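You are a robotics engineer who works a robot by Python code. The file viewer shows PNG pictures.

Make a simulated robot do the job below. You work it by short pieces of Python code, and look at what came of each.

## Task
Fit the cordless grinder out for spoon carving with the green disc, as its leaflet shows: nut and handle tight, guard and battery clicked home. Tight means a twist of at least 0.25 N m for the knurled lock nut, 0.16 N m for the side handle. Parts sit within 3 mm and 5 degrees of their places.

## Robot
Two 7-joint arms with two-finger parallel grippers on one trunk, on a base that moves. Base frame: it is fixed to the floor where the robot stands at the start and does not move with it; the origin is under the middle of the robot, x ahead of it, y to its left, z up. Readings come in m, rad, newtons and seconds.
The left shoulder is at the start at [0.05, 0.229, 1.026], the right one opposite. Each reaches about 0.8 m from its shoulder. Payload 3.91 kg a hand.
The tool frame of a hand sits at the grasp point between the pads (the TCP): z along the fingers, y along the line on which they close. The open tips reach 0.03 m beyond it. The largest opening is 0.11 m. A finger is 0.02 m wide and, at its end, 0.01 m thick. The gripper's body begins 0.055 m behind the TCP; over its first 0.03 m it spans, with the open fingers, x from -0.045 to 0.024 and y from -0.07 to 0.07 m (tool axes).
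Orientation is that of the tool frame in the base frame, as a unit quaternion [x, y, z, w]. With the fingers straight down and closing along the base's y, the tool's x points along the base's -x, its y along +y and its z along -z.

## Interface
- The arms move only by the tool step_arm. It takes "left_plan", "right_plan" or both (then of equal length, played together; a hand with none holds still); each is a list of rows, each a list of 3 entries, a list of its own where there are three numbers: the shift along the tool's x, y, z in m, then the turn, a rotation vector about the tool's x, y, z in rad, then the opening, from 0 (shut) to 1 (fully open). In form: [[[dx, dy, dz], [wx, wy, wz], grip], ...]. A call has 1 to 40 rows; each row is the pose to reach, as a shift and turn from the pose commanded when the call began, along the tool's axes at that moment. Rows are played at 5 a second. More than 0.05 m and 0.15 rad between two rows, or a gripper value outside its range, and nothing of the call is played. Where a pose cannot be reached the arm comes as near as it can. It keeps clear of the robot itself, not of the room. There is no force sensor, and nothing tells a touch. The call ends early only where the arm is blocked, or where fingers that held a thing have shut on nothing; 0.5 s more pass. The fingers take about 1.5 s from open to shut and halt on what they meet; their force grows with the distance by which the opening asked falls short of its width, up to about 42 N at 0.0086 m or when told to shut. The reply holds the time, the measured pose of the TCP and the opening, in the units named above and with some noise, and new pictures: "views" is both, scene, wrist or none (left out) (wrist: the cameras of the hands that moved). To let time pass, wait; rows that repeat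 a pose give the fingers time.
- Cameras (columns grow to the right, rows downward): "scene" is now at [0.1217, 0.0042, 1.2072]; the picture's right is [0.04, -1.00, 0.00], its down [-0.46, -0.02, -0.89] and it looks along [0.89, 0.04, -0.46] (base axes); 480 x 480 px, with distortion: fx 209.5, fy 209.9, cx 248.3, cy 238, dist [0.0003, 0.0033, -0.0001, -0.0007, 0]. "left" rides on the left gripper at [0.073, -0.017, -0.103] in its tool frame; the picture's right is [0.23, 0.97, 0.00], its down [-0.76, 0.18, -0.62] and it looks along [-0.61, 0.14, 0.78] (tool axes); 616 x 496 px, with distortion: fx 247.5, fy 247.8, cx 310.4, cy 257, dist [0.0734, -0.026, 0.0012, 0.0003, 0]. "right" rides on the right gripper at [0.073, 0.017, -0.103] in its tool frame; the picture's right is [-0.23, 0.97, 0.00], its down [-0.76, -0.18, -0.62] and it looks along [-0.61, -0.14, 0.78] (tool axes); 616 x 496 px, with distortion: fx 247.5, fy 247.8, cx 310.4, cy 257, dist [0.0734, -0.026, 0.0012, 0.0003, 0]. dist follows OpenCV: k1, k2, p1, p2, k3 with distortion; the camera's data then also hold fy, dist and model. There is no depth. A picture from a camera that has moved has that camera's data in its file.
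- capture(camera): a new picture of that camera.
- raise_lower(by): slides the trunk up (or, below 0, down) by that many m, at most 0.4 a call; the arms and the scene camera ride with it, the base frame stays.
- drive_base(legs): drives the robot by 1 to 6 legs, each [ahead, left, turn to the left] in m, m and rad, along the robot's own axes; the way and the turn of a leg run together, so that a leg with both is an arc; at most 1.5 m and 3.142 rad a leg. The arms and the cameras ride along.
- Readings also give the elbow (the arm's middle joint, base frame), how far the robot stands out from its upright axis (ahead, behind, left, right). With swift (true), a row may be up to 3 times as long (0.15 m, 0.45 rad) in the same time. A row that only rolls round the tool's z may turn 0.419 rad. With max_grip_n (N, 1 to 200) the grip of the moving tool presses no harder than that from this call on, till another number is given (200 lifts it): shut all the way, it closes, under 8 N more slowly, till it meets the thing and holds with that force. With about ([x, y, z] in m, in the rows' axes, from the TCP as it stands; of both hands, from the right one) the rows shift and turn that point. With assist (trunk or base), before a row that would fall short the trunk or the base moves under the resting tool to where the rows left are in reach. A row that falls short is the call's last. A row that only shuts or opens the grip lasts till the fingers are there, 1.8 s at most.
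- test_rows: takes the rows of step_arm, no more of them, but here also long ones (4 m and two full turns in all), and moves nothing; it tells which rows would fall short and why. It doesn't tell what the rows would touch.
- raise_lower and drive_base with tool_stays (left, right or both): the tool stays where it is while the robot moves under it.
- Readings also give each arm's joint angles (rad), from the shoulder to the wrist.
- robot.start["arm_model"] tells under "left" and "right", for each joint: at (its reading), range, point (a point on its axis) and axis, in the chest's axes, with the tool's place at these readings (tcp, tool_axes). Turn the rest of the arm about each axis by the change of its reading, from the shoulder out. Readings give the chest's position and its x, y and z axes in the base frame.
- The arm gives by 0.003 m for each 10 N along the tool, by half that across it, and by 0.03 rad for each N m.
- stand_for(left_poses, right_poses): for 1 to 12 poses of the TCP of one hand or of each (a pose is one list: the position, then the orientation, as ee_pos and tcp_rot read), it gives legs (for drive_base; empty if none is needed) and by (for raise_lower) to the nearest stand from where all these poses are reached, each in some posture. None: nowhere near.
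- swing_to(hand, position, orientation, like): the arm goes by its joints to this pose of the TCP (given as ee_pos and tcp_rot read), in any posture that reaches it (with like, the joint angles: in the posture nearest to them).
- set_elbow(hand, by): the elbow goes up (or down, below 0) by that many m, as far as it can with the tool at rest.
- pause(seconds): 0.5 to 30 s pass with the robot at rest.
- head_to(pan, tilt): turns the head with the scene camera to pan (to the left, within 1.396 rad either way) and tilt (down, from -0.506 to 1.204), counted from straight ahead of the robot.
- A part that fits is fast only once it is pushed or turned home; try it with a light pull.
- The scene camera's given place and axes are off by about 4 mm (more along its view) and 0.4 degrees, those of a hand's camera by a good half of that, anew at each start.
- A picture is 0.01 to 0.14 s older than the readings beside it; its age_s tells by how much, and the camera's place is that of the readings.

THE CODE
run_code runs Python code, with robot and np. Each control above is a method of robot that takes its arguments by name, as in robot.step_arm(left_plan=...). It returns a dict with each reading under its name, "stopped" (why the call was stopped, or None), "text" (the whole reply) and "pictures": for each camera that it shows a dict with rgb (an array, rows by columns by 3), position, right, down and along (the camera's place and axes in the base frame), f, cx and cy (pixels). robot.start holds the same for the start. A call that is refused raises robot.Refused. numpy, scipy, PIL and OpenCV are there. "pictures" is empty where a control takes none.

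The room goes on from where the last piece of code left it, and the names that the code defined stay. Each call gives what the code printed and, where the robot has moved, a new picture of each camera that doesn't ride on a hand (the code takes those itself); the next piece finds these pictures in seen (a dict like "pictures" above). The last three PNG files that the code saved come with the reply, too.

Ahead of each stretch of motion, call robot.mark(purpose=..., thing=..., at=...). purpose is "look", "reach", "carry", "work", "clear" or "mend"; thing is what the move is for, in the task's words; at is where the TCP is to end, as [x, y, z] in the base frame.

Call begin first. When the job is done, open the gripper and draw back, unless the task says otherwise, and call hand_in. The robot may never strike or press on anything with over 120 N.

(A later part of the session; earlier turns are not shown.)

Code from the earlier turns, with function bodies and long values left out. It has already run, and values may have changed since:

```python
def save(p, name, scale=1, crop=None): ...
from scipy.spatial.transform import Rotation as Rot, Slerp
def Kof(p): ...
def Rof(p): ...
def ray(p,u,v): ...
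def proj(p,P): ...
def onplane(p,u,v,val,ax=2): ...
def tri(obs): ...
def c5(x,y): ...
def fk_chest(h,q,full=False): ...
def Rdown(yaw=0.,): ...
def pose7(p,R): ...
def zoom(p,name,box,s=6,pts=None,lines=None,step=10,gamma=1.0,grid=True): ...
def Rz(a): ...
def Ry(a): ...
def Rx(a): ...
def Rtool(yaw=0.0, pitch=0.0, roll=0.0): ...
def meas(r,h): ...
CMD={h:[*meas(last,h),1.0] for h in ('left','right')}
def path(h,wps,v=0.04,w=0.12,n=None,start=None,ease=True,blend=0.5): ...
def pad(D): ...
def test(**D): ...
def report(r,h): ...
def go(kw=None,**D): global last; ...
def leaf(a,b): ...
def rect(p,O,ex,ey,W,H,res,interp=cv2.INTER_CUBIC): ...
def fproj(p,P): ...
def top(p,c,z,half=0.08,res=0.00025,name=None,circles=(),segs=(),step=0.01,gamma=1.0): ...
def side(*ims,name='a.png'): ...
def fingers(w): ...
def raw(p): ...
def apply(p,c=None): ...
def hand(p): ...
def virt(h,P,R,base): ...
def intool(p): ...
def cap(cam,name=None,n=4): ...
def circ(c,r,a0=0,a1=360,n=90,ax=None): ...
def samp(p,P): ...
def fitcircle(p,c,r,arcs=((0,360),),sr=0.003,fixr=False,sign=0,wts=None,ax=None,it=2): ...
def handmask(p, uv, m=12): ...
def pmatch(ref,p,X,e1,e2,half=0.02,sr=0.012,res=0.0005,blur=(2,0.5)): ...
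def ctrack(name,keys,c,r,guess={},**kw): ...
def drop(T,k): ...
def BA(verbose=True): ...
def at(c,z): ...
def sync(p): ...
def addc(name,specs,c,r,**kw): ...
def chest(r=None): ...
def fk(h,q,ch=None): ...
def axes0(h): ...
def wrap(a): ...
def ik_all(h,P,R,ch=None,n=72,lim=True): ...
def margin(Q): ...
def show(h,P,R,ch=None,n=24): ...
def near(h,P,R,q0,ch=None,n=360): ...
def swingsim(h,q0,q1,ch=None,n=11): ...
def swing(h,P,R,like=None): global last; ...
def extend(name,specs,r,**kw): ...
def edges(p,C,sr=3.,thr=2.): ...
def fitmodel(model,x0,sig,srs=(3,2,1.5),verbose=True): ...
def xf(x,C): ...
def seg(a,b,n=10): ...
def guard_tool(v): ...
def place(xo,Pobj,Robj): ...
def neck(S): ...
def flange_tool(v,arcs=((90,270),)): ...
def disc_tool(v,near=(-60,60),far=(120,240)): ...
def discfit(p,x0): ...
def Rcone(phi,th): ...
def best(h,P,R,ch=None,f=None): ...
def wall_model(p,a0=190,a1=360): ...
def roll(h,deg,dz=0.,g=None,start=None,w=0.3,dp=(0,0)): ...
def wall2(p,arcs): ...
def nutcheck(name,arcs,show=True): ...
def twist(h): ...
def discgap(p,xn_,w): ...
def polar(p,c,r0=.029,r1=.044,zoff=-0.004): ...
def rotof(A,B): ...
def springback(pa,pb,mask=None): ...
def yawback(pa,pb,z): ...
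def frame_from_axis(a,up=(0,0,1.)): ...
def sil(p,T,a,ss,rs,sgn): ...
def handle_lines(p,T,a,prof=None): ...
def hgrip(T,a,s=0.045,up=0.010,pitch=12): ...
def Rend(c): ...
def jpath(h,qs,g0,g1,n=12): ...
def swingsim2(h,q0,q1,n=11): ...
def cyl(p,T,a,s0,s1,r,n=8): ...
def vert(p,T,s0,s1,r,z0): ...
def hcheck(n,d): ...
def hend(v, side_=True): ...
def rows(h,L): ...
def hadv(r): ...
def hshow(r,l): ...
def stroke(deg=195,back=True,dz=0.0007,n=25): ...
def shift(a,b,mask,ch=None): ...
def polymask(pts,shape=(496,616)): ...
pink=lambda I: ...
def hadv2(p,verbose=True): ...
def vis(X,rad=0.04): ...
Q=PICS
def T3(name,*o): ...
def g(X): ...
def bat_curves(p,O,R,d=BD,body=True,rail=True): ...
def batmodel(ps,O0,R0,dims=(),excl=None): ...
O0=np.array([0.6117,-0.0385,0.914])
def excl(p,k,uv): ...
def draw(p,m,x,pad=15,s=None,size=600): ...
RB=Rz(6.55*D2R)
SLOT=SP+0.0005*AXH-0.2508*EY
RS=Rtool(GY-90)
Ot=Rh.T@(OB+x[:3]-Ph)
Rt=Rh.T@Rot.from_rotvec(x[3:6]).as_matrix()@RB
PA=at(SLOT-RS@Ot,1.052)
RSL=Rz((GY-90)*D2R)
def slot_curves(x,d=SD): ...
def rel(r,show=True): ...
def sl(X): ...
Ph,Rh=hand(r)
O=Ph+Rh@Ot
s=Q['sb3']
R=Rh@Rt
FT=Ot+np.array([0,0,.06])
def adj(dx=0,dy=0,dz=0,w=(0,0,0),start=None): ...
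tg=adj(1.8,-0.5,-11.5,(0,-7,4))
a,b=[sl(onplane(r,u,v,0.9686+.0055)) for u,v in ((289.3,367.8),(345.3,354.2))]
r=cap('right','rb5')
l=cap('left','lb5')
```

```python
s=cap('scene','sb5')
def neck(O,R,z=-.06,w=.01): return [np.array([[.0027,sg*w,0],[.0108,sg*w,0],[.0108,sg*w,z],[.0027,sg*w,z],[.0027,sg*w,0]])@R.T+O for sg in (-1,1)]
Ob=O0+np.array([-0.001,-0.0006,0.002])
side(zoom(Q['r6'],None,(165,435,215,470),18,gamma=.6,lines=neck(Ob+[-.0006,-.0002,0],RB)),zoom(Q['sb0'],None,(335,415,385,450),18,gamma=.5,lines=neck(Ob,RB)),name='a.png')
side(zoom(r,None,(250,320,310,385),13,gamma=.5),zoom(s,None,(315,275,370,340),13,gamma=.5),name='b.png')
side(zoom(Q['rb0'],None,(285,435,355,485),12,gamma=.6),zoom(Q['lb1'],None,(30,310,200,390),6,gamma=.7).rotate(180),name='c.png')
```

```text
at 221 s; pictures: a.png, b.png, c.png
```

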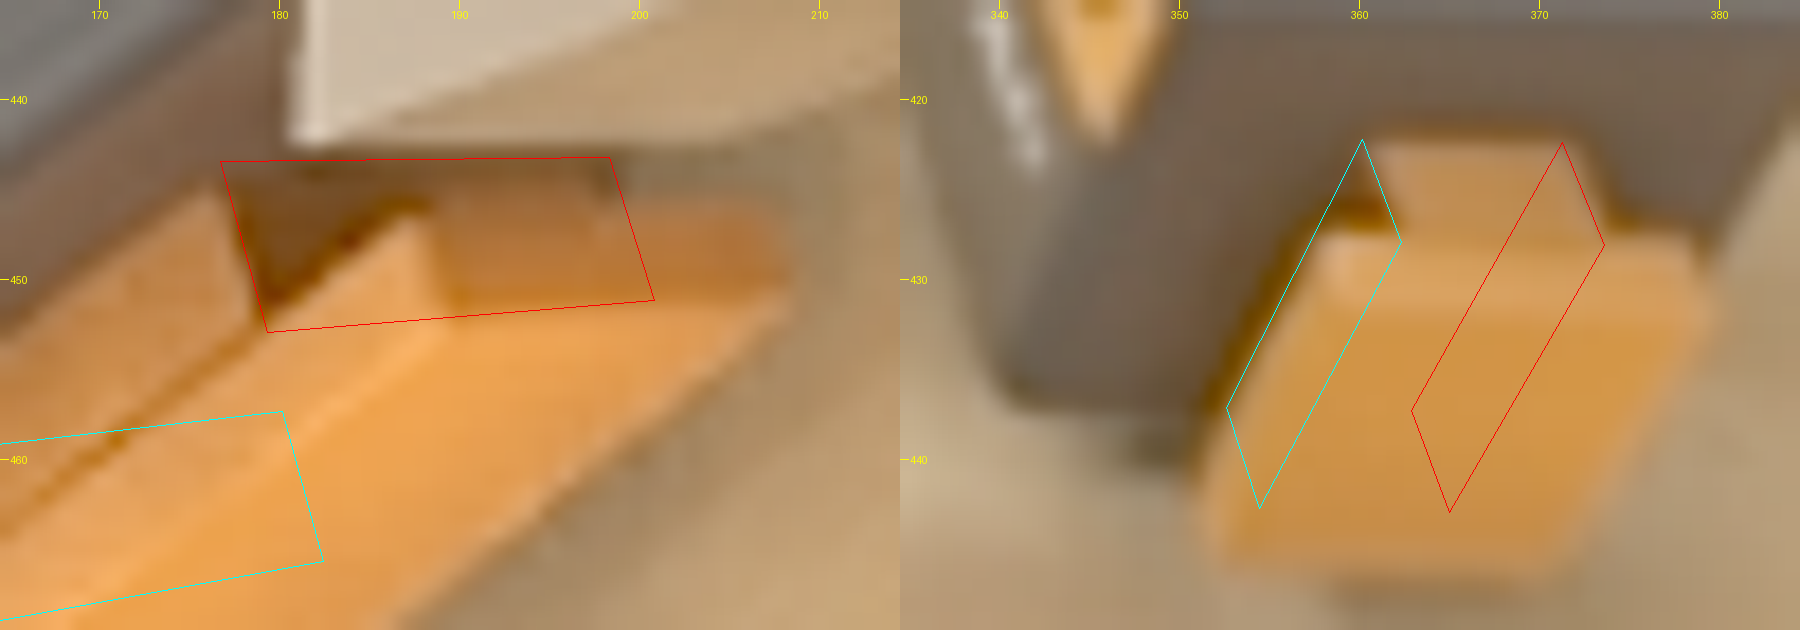

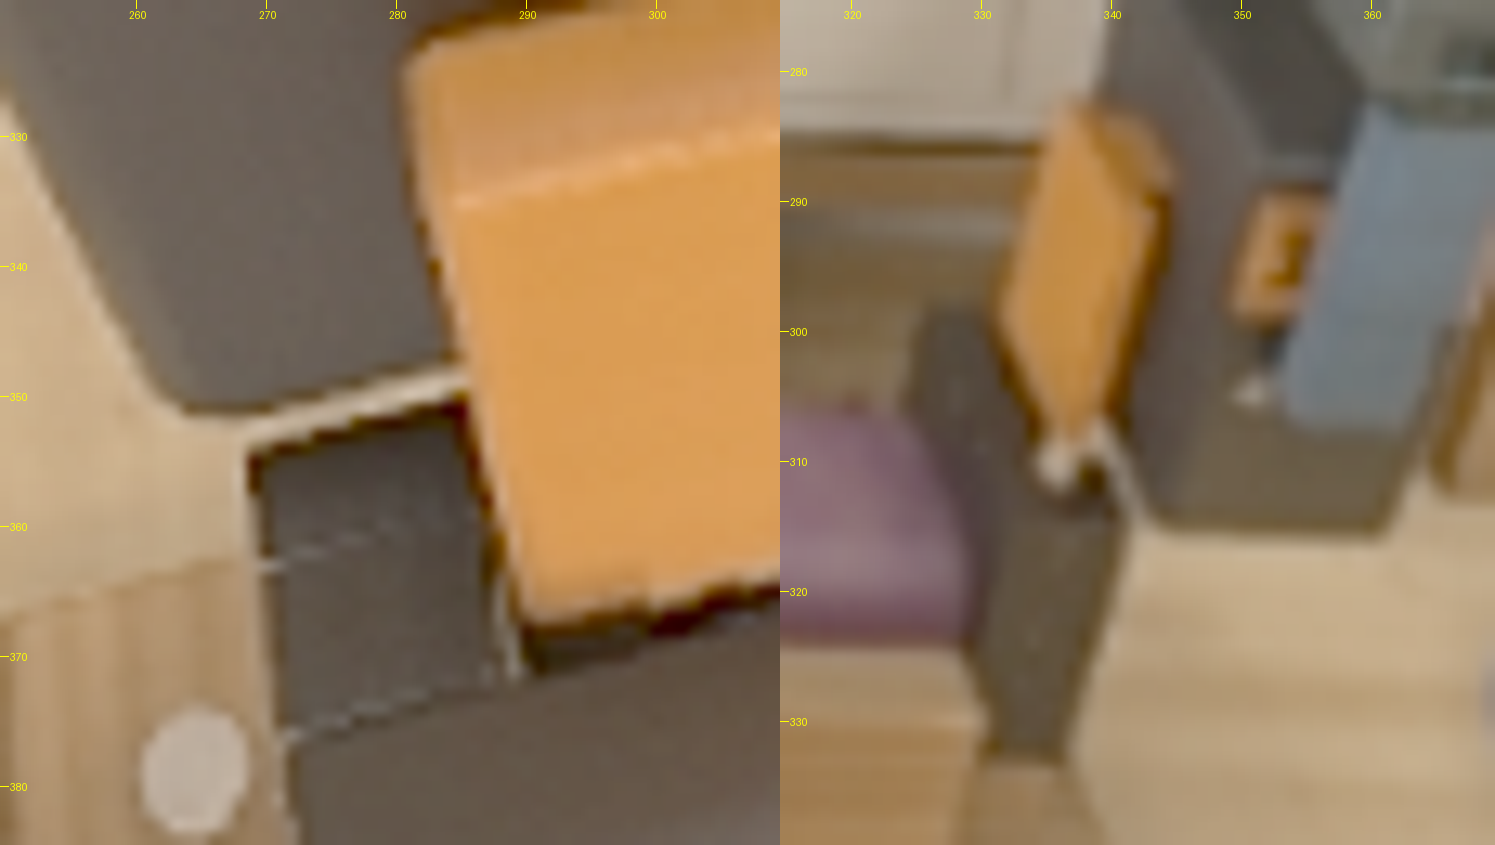

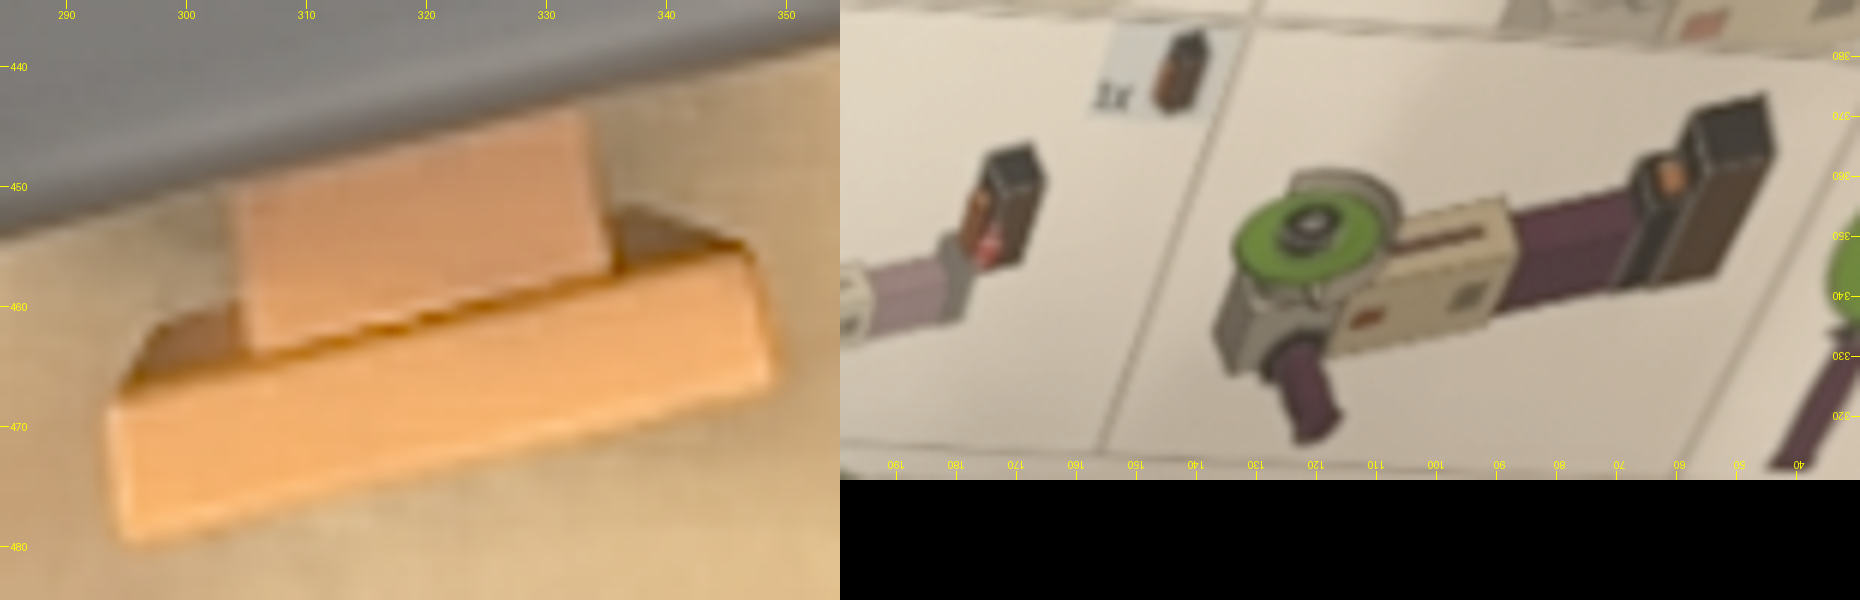

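```python
zoom(r,'a.png',(275,285,370,345),16,gamma=.55,step=5)
r4=Q['rb4']
for p in (r4,r):
    Ph,Rh=hand(p); O=Ph+Rh@Ot; print('O z',O[2],'hand rot',Rot.from_matrix(Rh@RS.T).as_rotvec()*1000)
    for nm,z,uvs in (('neck',O[2],((295,304),(336.3,295))),('top outer',O[2],((283.5,335.3),(361.5,317.5))),('top inner',O[2],((280.5,323),(357.8,306))),('foot',O[2]-.06,((289.3,367.8),(345.3,354.2))),('chan',.9686,((289.3,371.5),(345.3,357))),('seam2',.9686,((269.7,362.7),(356.7,341))),('rear',.9686,((268.5,354),(285,350)))):
        a,b=[sl(onplane(p,u,v,z)) for u,v in uvs]; print(nm,a,b,'mid',(a+b)/2)
```

```text
O z 1.0340735969046395 hand rot [ 4.9039 -2.2542  4.8503]
neck [10.43  7.37 65.47] [ 10.41 -13.01  65.47] mid [10.42 -2.82 65.47]
top outer [-2.37 15.03 65.47] [ -2.56 -20.82  65.47] mid [-2.465 -2.895 65.47 ]
top inner [ 3.17 15.47 65.47] [  2.92 -21.13  65.47] mid [ 3.045 -2.83  65.47 ]
foot [-2.85 16.06  5.47] [ -3.22 -20.12   5.47] mid [-3.035 -2.03   5.47 ]
chan [-3.75 16.54  0.  ] [ -3.68 -20.62   0.  ] mid [-3.715 -2.04   0.   ]
seam2 [ 4.01 27.97  0.  ] [  4.01 -31.35   0.  ] mid [ 4.01 -1.69  0.  ]
rear [ 9.3  28.08  0.  ] [ 9.2  17.08  0.  ] mid [ 9.25 22.58  0.  ]
O z 1.033370400838881 hand rot [12.6    -1.0178  3.4154]
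neck [10.2   8.28 64.77] [ 10.16 -12.09  64.77] mid [10.18  -1.905 64.77 ]
top outer [-2.55 15.96 64.77] [ -2.78 -19.91  64.77] mid [-2.665 -1.975 64.77 ]
top inner [ 2.98 16.38 64.77] [  2.69 -20.21  64.77] mid [ 2.835 -1.915 64.77 ]
foot [-3.5  16.95  4.77] [ -3.91 -19.24   4.77] mid [-3.705 -1.145  4.77 ]
chan [-4.56 17.41  0.  ] [ -4.55 -19.61   0.  ] mid [-4.555 -1.1    0.   ]
seam2 [ 3.17 28.78  0.  ] [  3.09 -30.3    0.  ] mid [ 3.13 -0.76  0.  ]
rear [ 8.42 28.88  0.  ] [ 8.31 17.93  0.  ] mid [ 8.365 23.405  0.   ]
at 221 s; pictures: a.png
```

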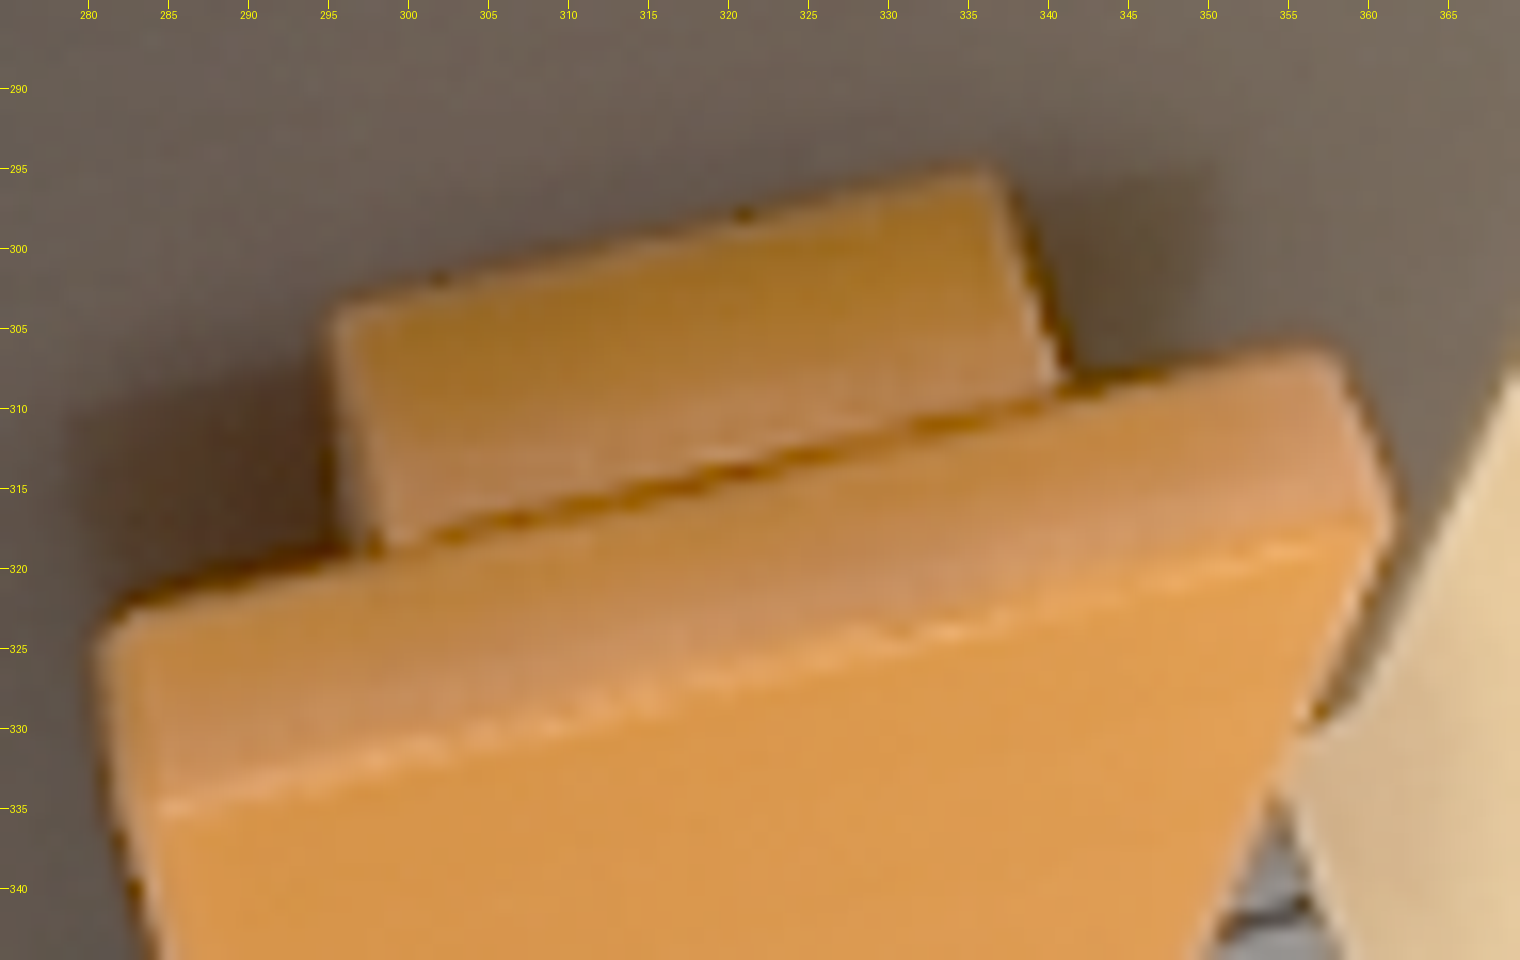

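```python
a1=adj(0,0,15.3,(0,-3,7)); a2=adj(1.3,0,0,start=a1); a3=adj(0,0,-4.7,start=a2)
robot.mark(purpose='mend',thing='battery',at=[float(v) for v in a3[0]])
go(right=[adj(0,0,9),adj(0.5,0,0,start=a1),a2,adj(0,0,-2,start=a2),a3])
r=cap('right','rb6'); l=cap('left','lb6')
side(zoom(r,None,(260,300,375,405),8,gamma=.55),zoom(l,None,(0,240,80,320),10,gamma=.6))
```

```text
right t 222.5 pos [ 0.8507 -0.0606  1.0382] err mm [-1.1  1.4 -1.7] rot err(base) mrad [ 0.3 -3.8  0.9] open 0.0701 
   q [ 1.44   0.712 -1.283  1.414 -1.712  1.759 -0.913] elbow [ 0.6215 -0.2469  1.176 ] chest [0.2935 0.145  1.2044] stopped None
at 223 s; pictures: scene, a.png
```

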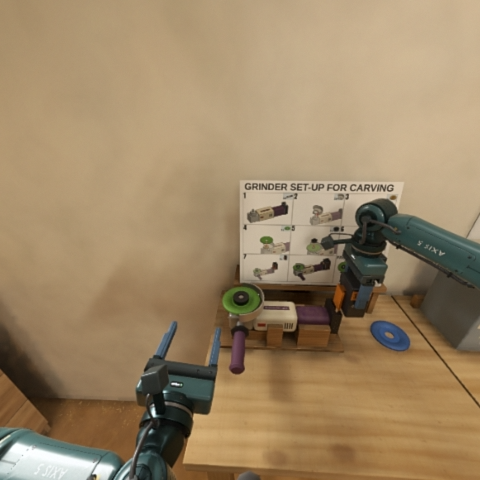

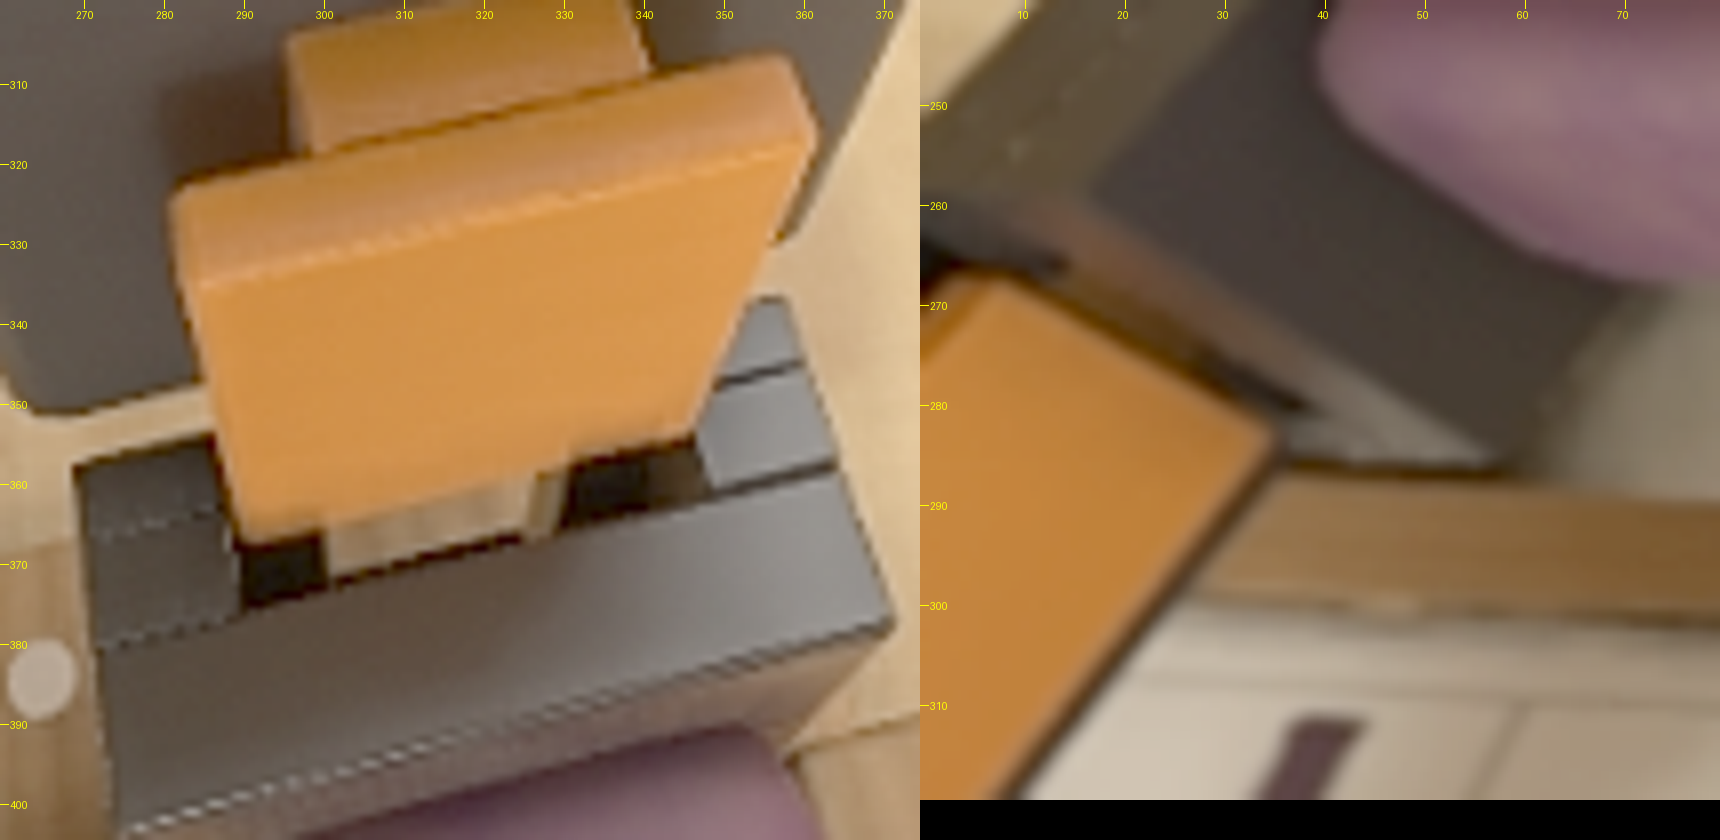

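```python
def pk(p,items):
    Ph,Rh=hand(p); O=Ph+Rh@Ot; print('O z',O[2],'hand rot',Rot.from_matrix(Rh@RS.T).as_rotvec()*1000)
    for nm,z,uvs in [('foot',O[2]-.06,((289.3,367.8),(345.3,354.2)))]+items:
        a,b=[sl(onplane(p,u,v,z)) for u,v in uvs]; print(nm,a,b,'mid',(a+b)/2)
pk(r,[('chan',.9686,((289.5,376.2),(349,361.2)))])
robot.mark(purpose='carry',thing='battery',at=[float(v) for v in at(PA,0.977)])
go(right=[adj(-2,-0.2,0),adj(-3.6,-0.4,0)])
r=cap('right','rb7'); l=cap('left','lb7')
side(zoom(r,None,(260,300,375,405),8,gamma=.55),zoom(l,None,(0,240,80,320),10,gamma=.6))
```

```text
O z 1.0303779808929214 hand rot [-9.4526 -3.0945 13.3833]
foot [-0.21 16.32  1.78] [ -0.27 -19.85   1.78] mid [-0.24  -1.765  1.78 ]
chan [-4.32 17.02  0.  ] [ -4.21 -21.16   0.  ] mid [-4.265 -2.07   0.   ]
right t 223.2 pos [ 0.8523 -0.0597  1.0391] err mm [ 1.2 -1.3 -0.8] rot err(base) mrad [-4.2  0.2 -2. ] open 0.0701 
   q [ 1.442  0.7   -1.285  1.407 -1.716  1.763 -0.908] elbow [ 0.6229 -0.2438  1.1784] chest [0.2935 0.1448 1.2044] stopped None
at 223 s; pictures: scene, a.png
```

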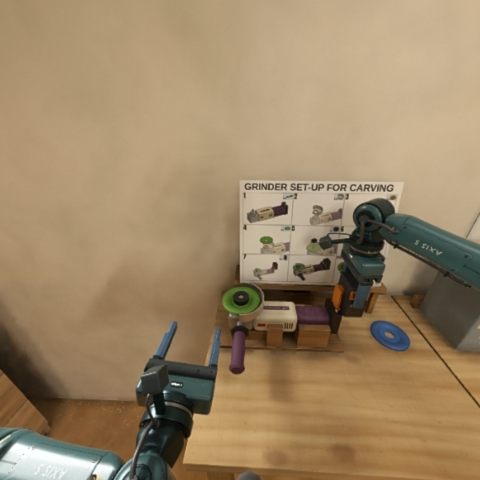

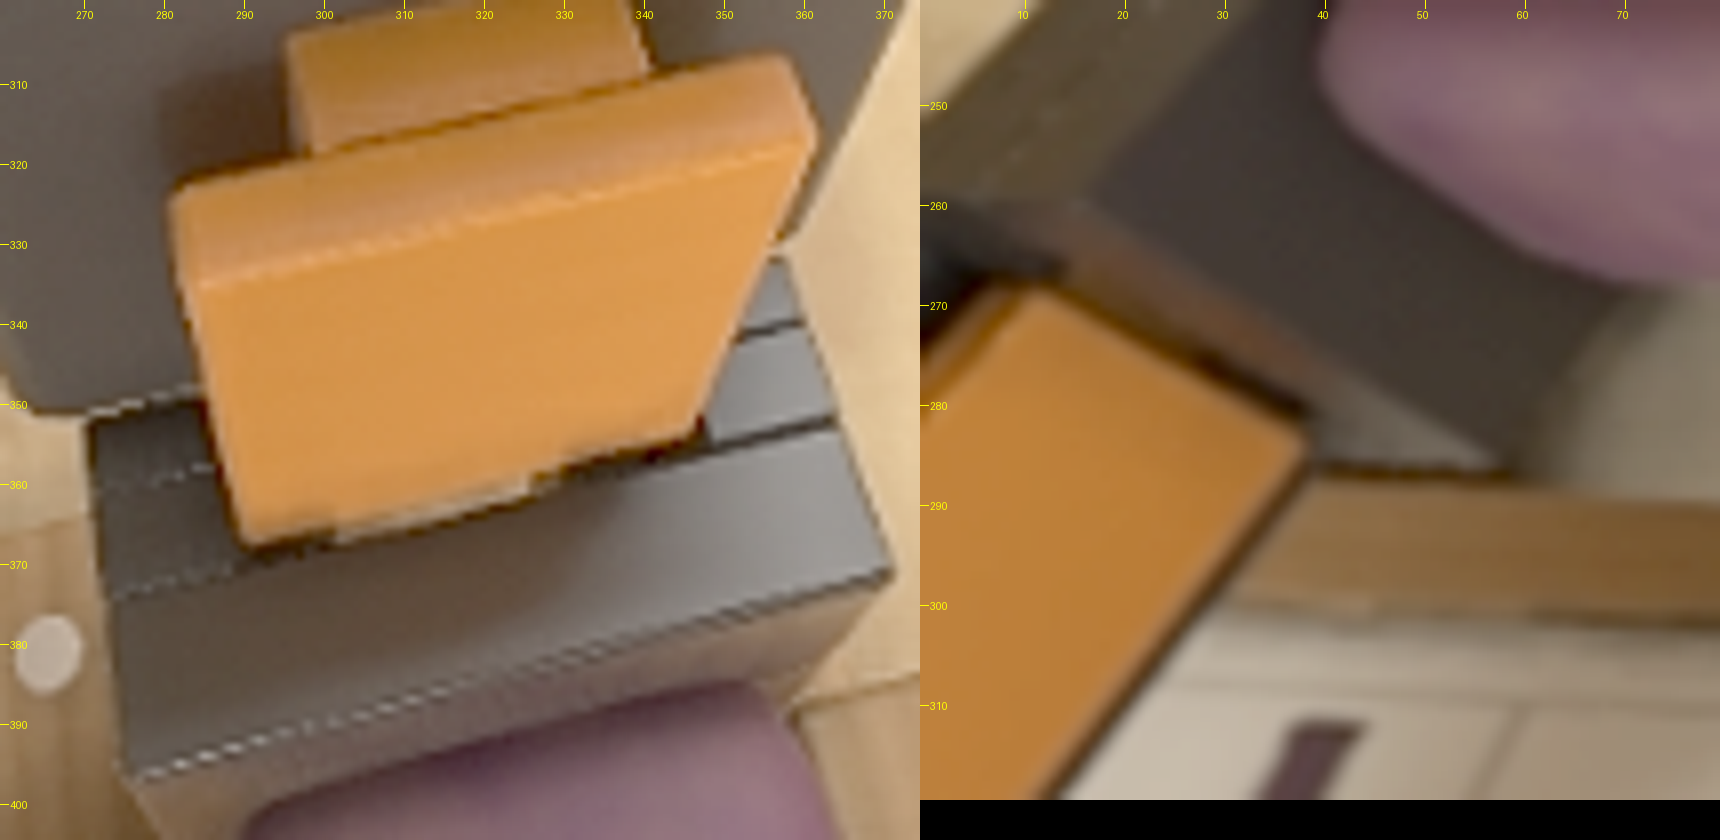

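```python
pk(r,[('chan',.9686,((290.3,370),(348.3,355.7))),('seam1',.9686,((272.8,374.5),(364,351.8)))])
go(right=[adj(0.1,-0.9,0),adj(0.1,-0.9,-2),adj(0.1,-0.9,-5.5)])
r=cap('right','rb8'); l=cap('left','lb8')
side(zoom(r,None,(260,300,375,405),8,gamma=.55),zoom(l,None,(0,240,80,320),10,gamma=.6))
```

```text
O z 1.0295253168820806 hand rot [-12.6911  -2.6647  11.3114]
foot [-2.83 17.89  0.93] [ -2.96 -18.28   0.93] mid [-2.895 -0.195  0.93 ]
chan [-3.94 17.52  0.  ] [ -3.98 -20.03   0.  ] mid [-3.96  -1.255  0.   ]
seam1 [-3.95 28.37  0.  ] [ -3.9  -30.61   0.  ] mid [-3.925 -1.12   0.   ]
right t 224.3 pos [ 0.85   -0.0586  1.0338] err mm [-0.2 -0.  -0.6] rot err(base) mrad [-2.7 -1.1 -0.5] open 0.0701 
   q [ 1.433  0.705 -1.286  1.419 -1.717  1.752 -0.902] elbow [ 0.6207 -0.2458  1.1753] chest [0.2933 0.1448 1.2044] stopped None
at 224 s; pictures: scene, a.png
```

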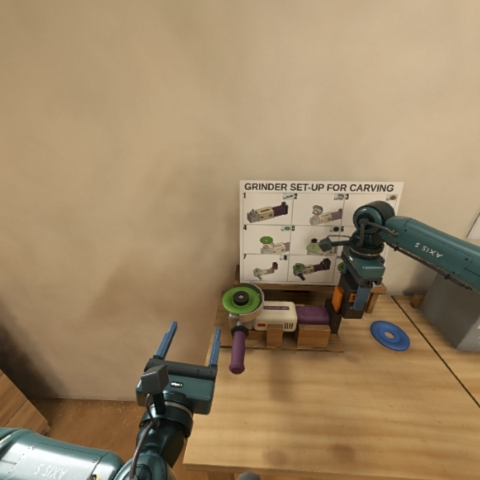

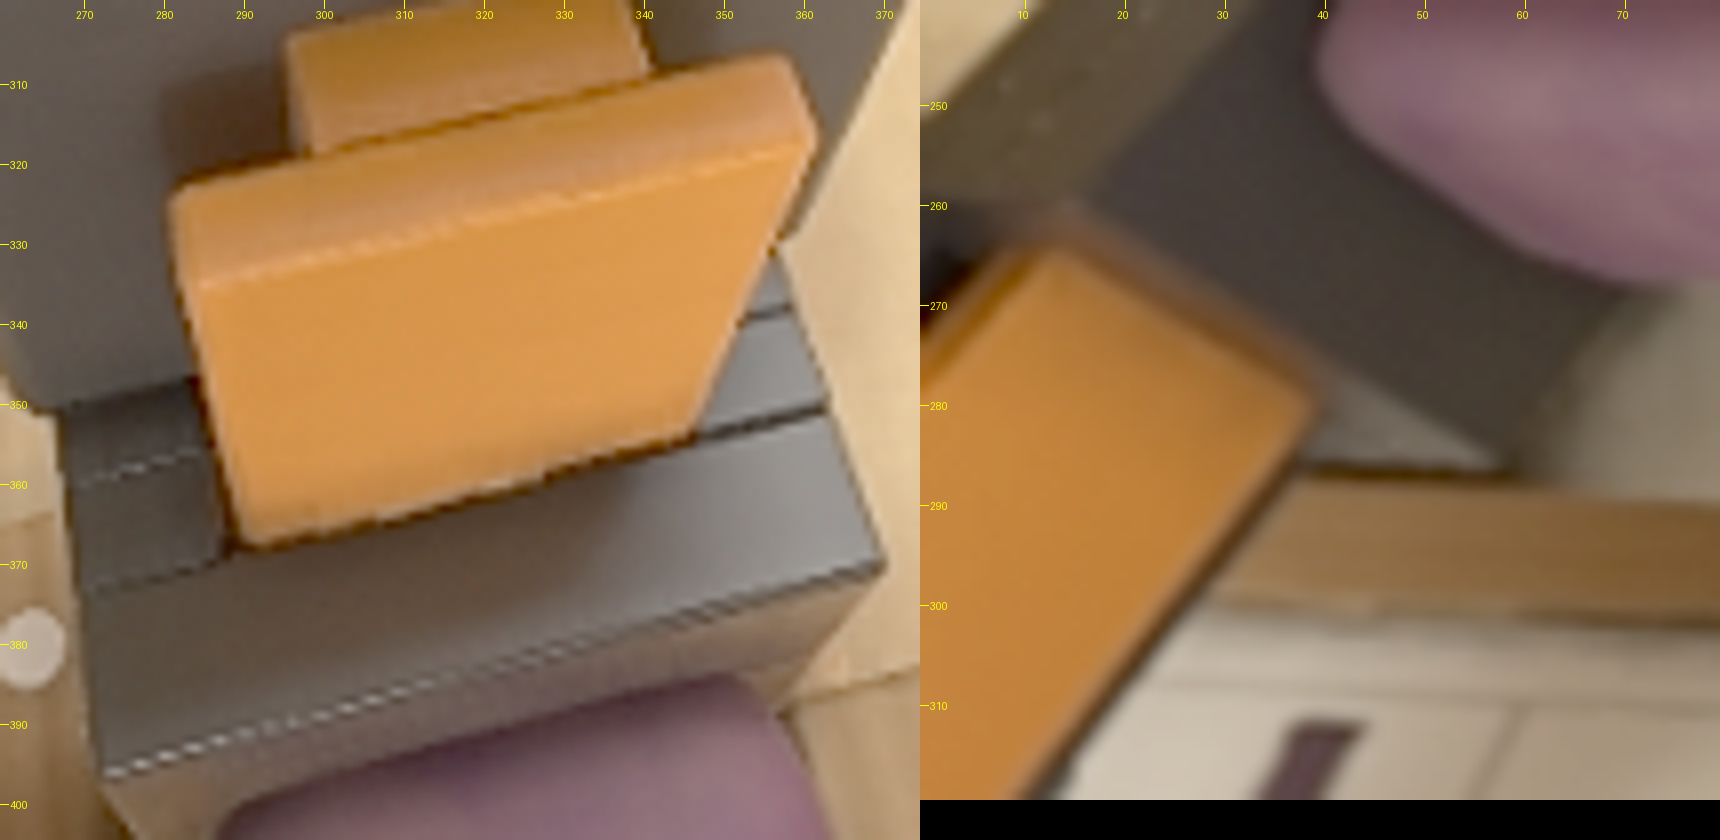

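```python
a1=adj(0.2,0.1,-8,(0,6,-1)); a2=(at(a1[0],0.983),a1[1],0.)
robot.mark(purpose='work',thing='battery',at=[float(v) for v in at(a2[0],0.977)])
go(right=path('right',[a1,a2],v=0.008))
r=cap('right','rb9'); l=cap('left','lb9')
side(zoom(r,None,(230,270,400,400),6,gamma=.55),zoom(l,None,(0,220,80,320),8,gamma=.6))
```

```text
right t 226.3 pos [ 0.8488 -0.0594  0.9818] err mm [-1.5 -0.2 -1.2] rot err(base) mrad [-1.4 -5.5 -3.8] open 0.0701 
   q [ 1.342  0.714 -1.314  1.417 -1.765  1.648 -0.908] elbow [ 0.6138 -0.2473  1.1515] chest [0.2936 0.1448 1.2044] stopped None
at 226 s; pictures: scene, a.png
```

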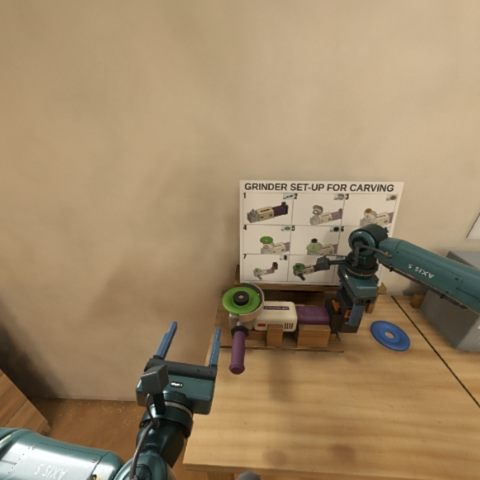

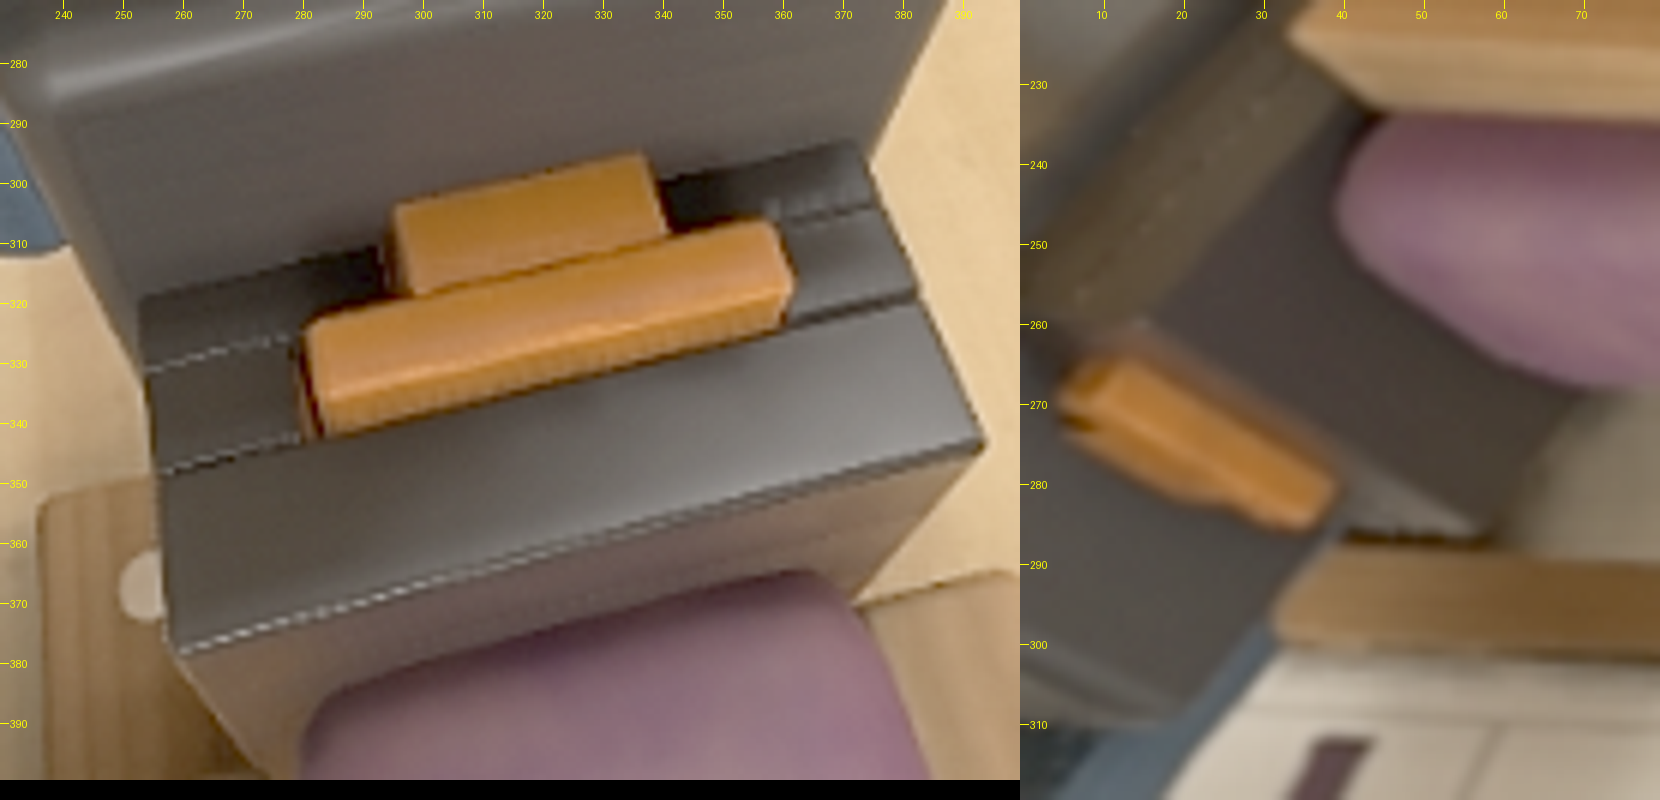

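```python
P,R,_=CMD['right']
go(right=path('right',[(at(P,0.968),R,0.)],n=5))
r=cap('right','rb10'); l=cap('left','lb10')
print(hand(r)[0])
side(zoom(r,None,(230,270,400,400),6,gamma=.55),zoom(l,None,(0,220,80,320),8,gamma=.6))
```

```text
right t 227.6 pos [ 0.8495 -0.0595  0.9743] err mm [-0.8 -0.3  6.3] rot err(base) mrad [ 2.8 -3.9 -6.6] open 0.0701 
   q [ 1.328  0.71  -1.318  1.408 -1.772  1.63  -0.913] elbow [ 0.6171 -0.2481  1.1488] chest [0.293  0.1447 1.2045] stopped None
[ 0.8497 -0.0594  0.9729]
at 228 s; pictures: scene, a.png
```

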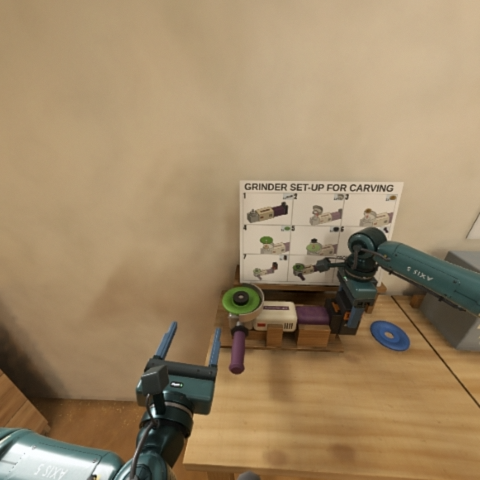

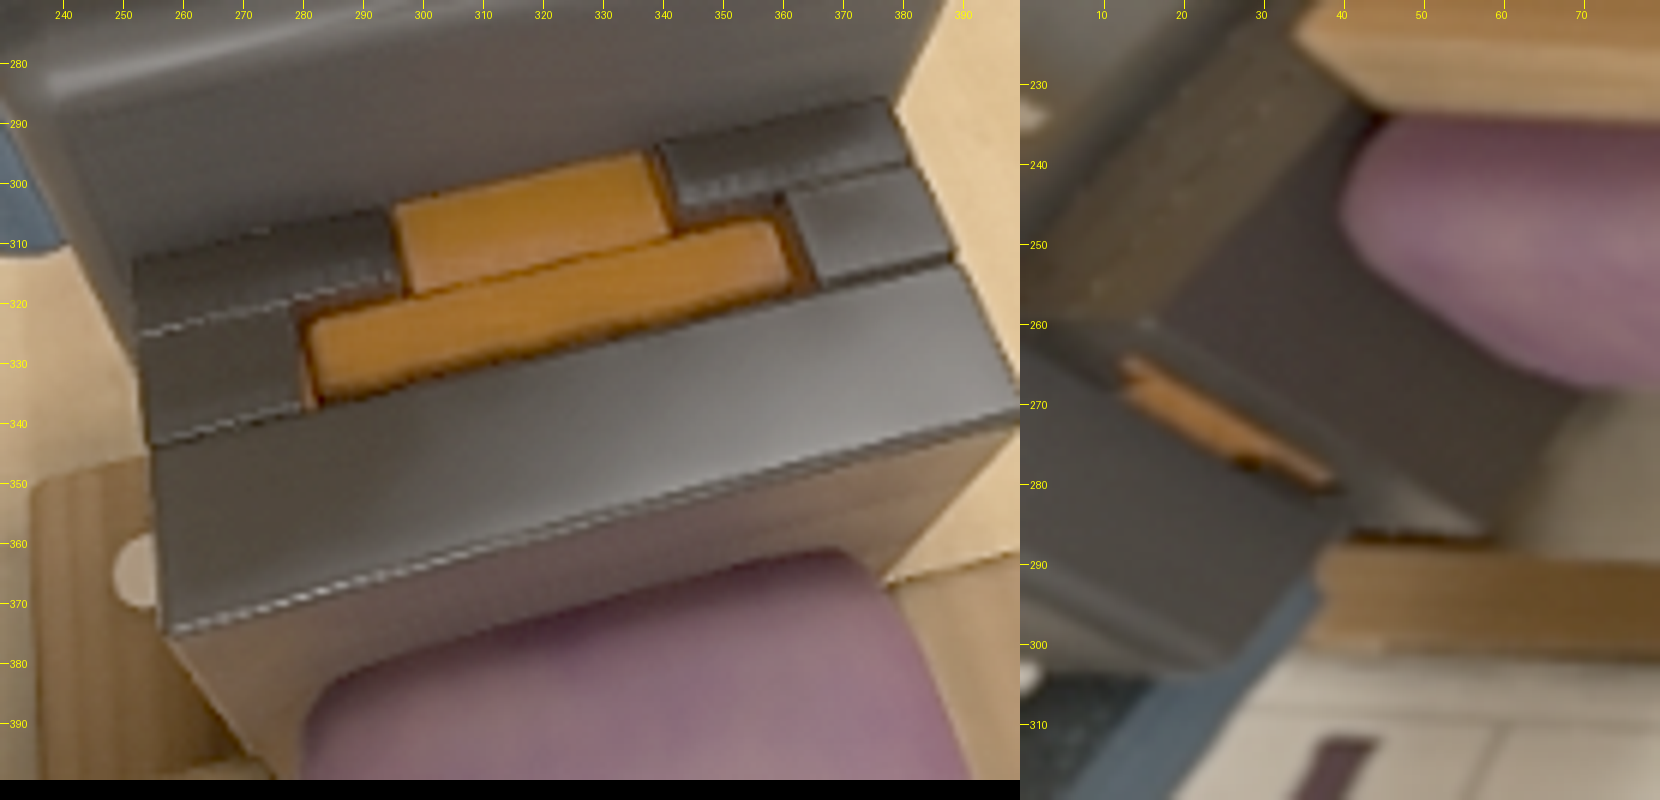

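```python
go(right=path('right',[(at(P,0.963),R,0.)],n=2))
r=cap('right','rb11'); l=cap('left','lb11')
print(hand(r)[0])
side(zoom(r,None,(230,270,400,400),6,gamma=.55),zoom(l,None,(0,220,80,320),8,gamma=.6))
ms_=polymask([(248,335),(300,345),(385,305),(402,335),(395,348),(255,382)]); mr_=polymask([(297,300),(336,291),(338,312),(300,322)])
print('slot',shift(Q['rb10'],r,ms_),'rail',shift(Q['rb10'],r,mr_))
```

```text
right t 228.2 pos [ 0.8496 -0.0595  0.9743] err mm [-0.7 -0.3 11.3] rot err(base) mrad [ 2.8 -3.9 -6.6] open 0.0701 
   q [ 1.328  0.707 -1.318  1.401 -1.77   1.63  -0.918] elbow [ 0.6154 -0.2464  1.1488] chest [0.2931 0.1444 1.2043] stopped None
[ 0.8499 -0.0594  0.9729]
slot [-0.0298 -0.0359] rail [-0.0711 -0.0213]
at 228 s; pictures: scene, a.png
```

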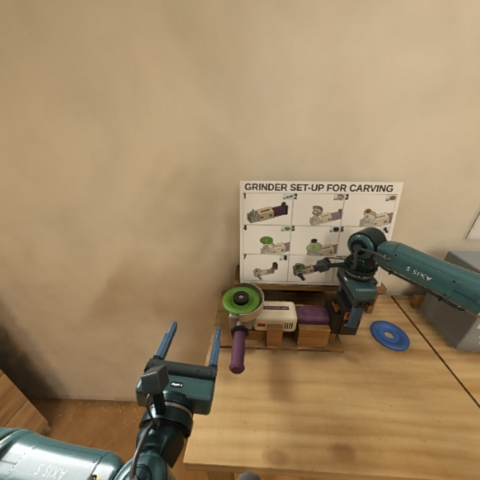

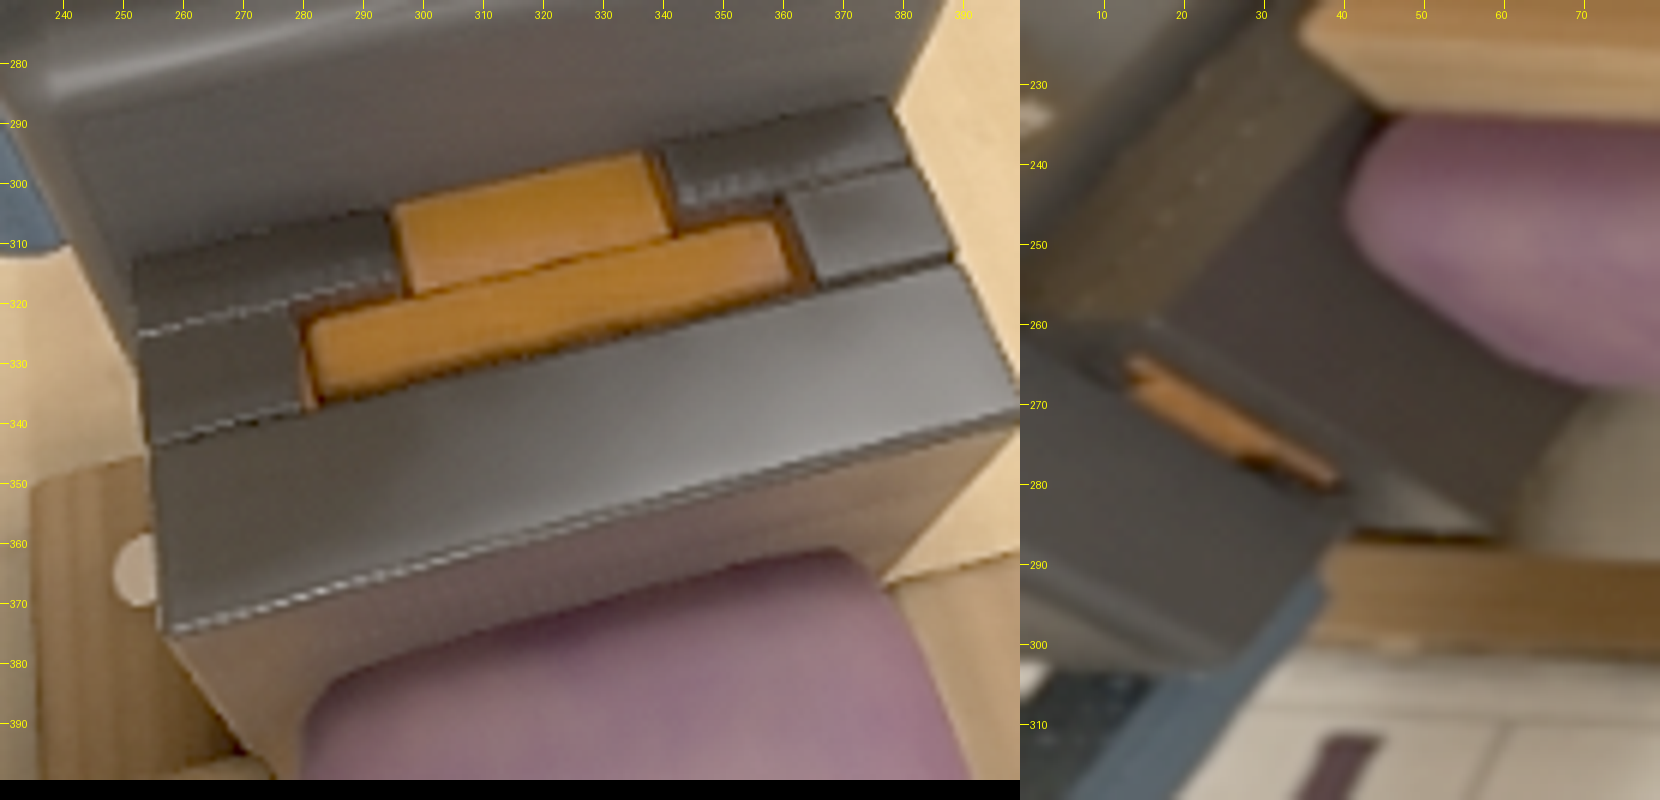

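```python
go(right=path('right',[(at(P,0.9785),R,0.)],n=4))
r=cap('right','rb12'); l=cap('left','lb12')
print(hand(r)[0])
side(zoom(r,None,(230,270,400,400),6,gamma=.55),zoom(l,None,(0,220,80,320),8,gamma=.6))
print('slot',shift(Q['rb10'],r,ms_),'rail',shift(Q['rb10'],r,mr_))
```

```text
right t 229.3 pos [ 0.8513 -0.0589  0.9754] err mm [ 1.   0.3 -3.1] rot err(base) mrad [-1.5 -2.7 -3.8] open 0.0701 
   q [ 1.332  0.712 -1.318  1.414 -1.77   1.635 -0.909] elbow [ 0.6165 -0.2487  1.1487] chest [0.2939 0.1453 1.2034] stopped None
[ 0.8514 -0.0603  0.9734]
slot [-0.0223 -0.0097] rail [-0.0046 -0.0435]
at 229 s; pictures: scene, a.png
```

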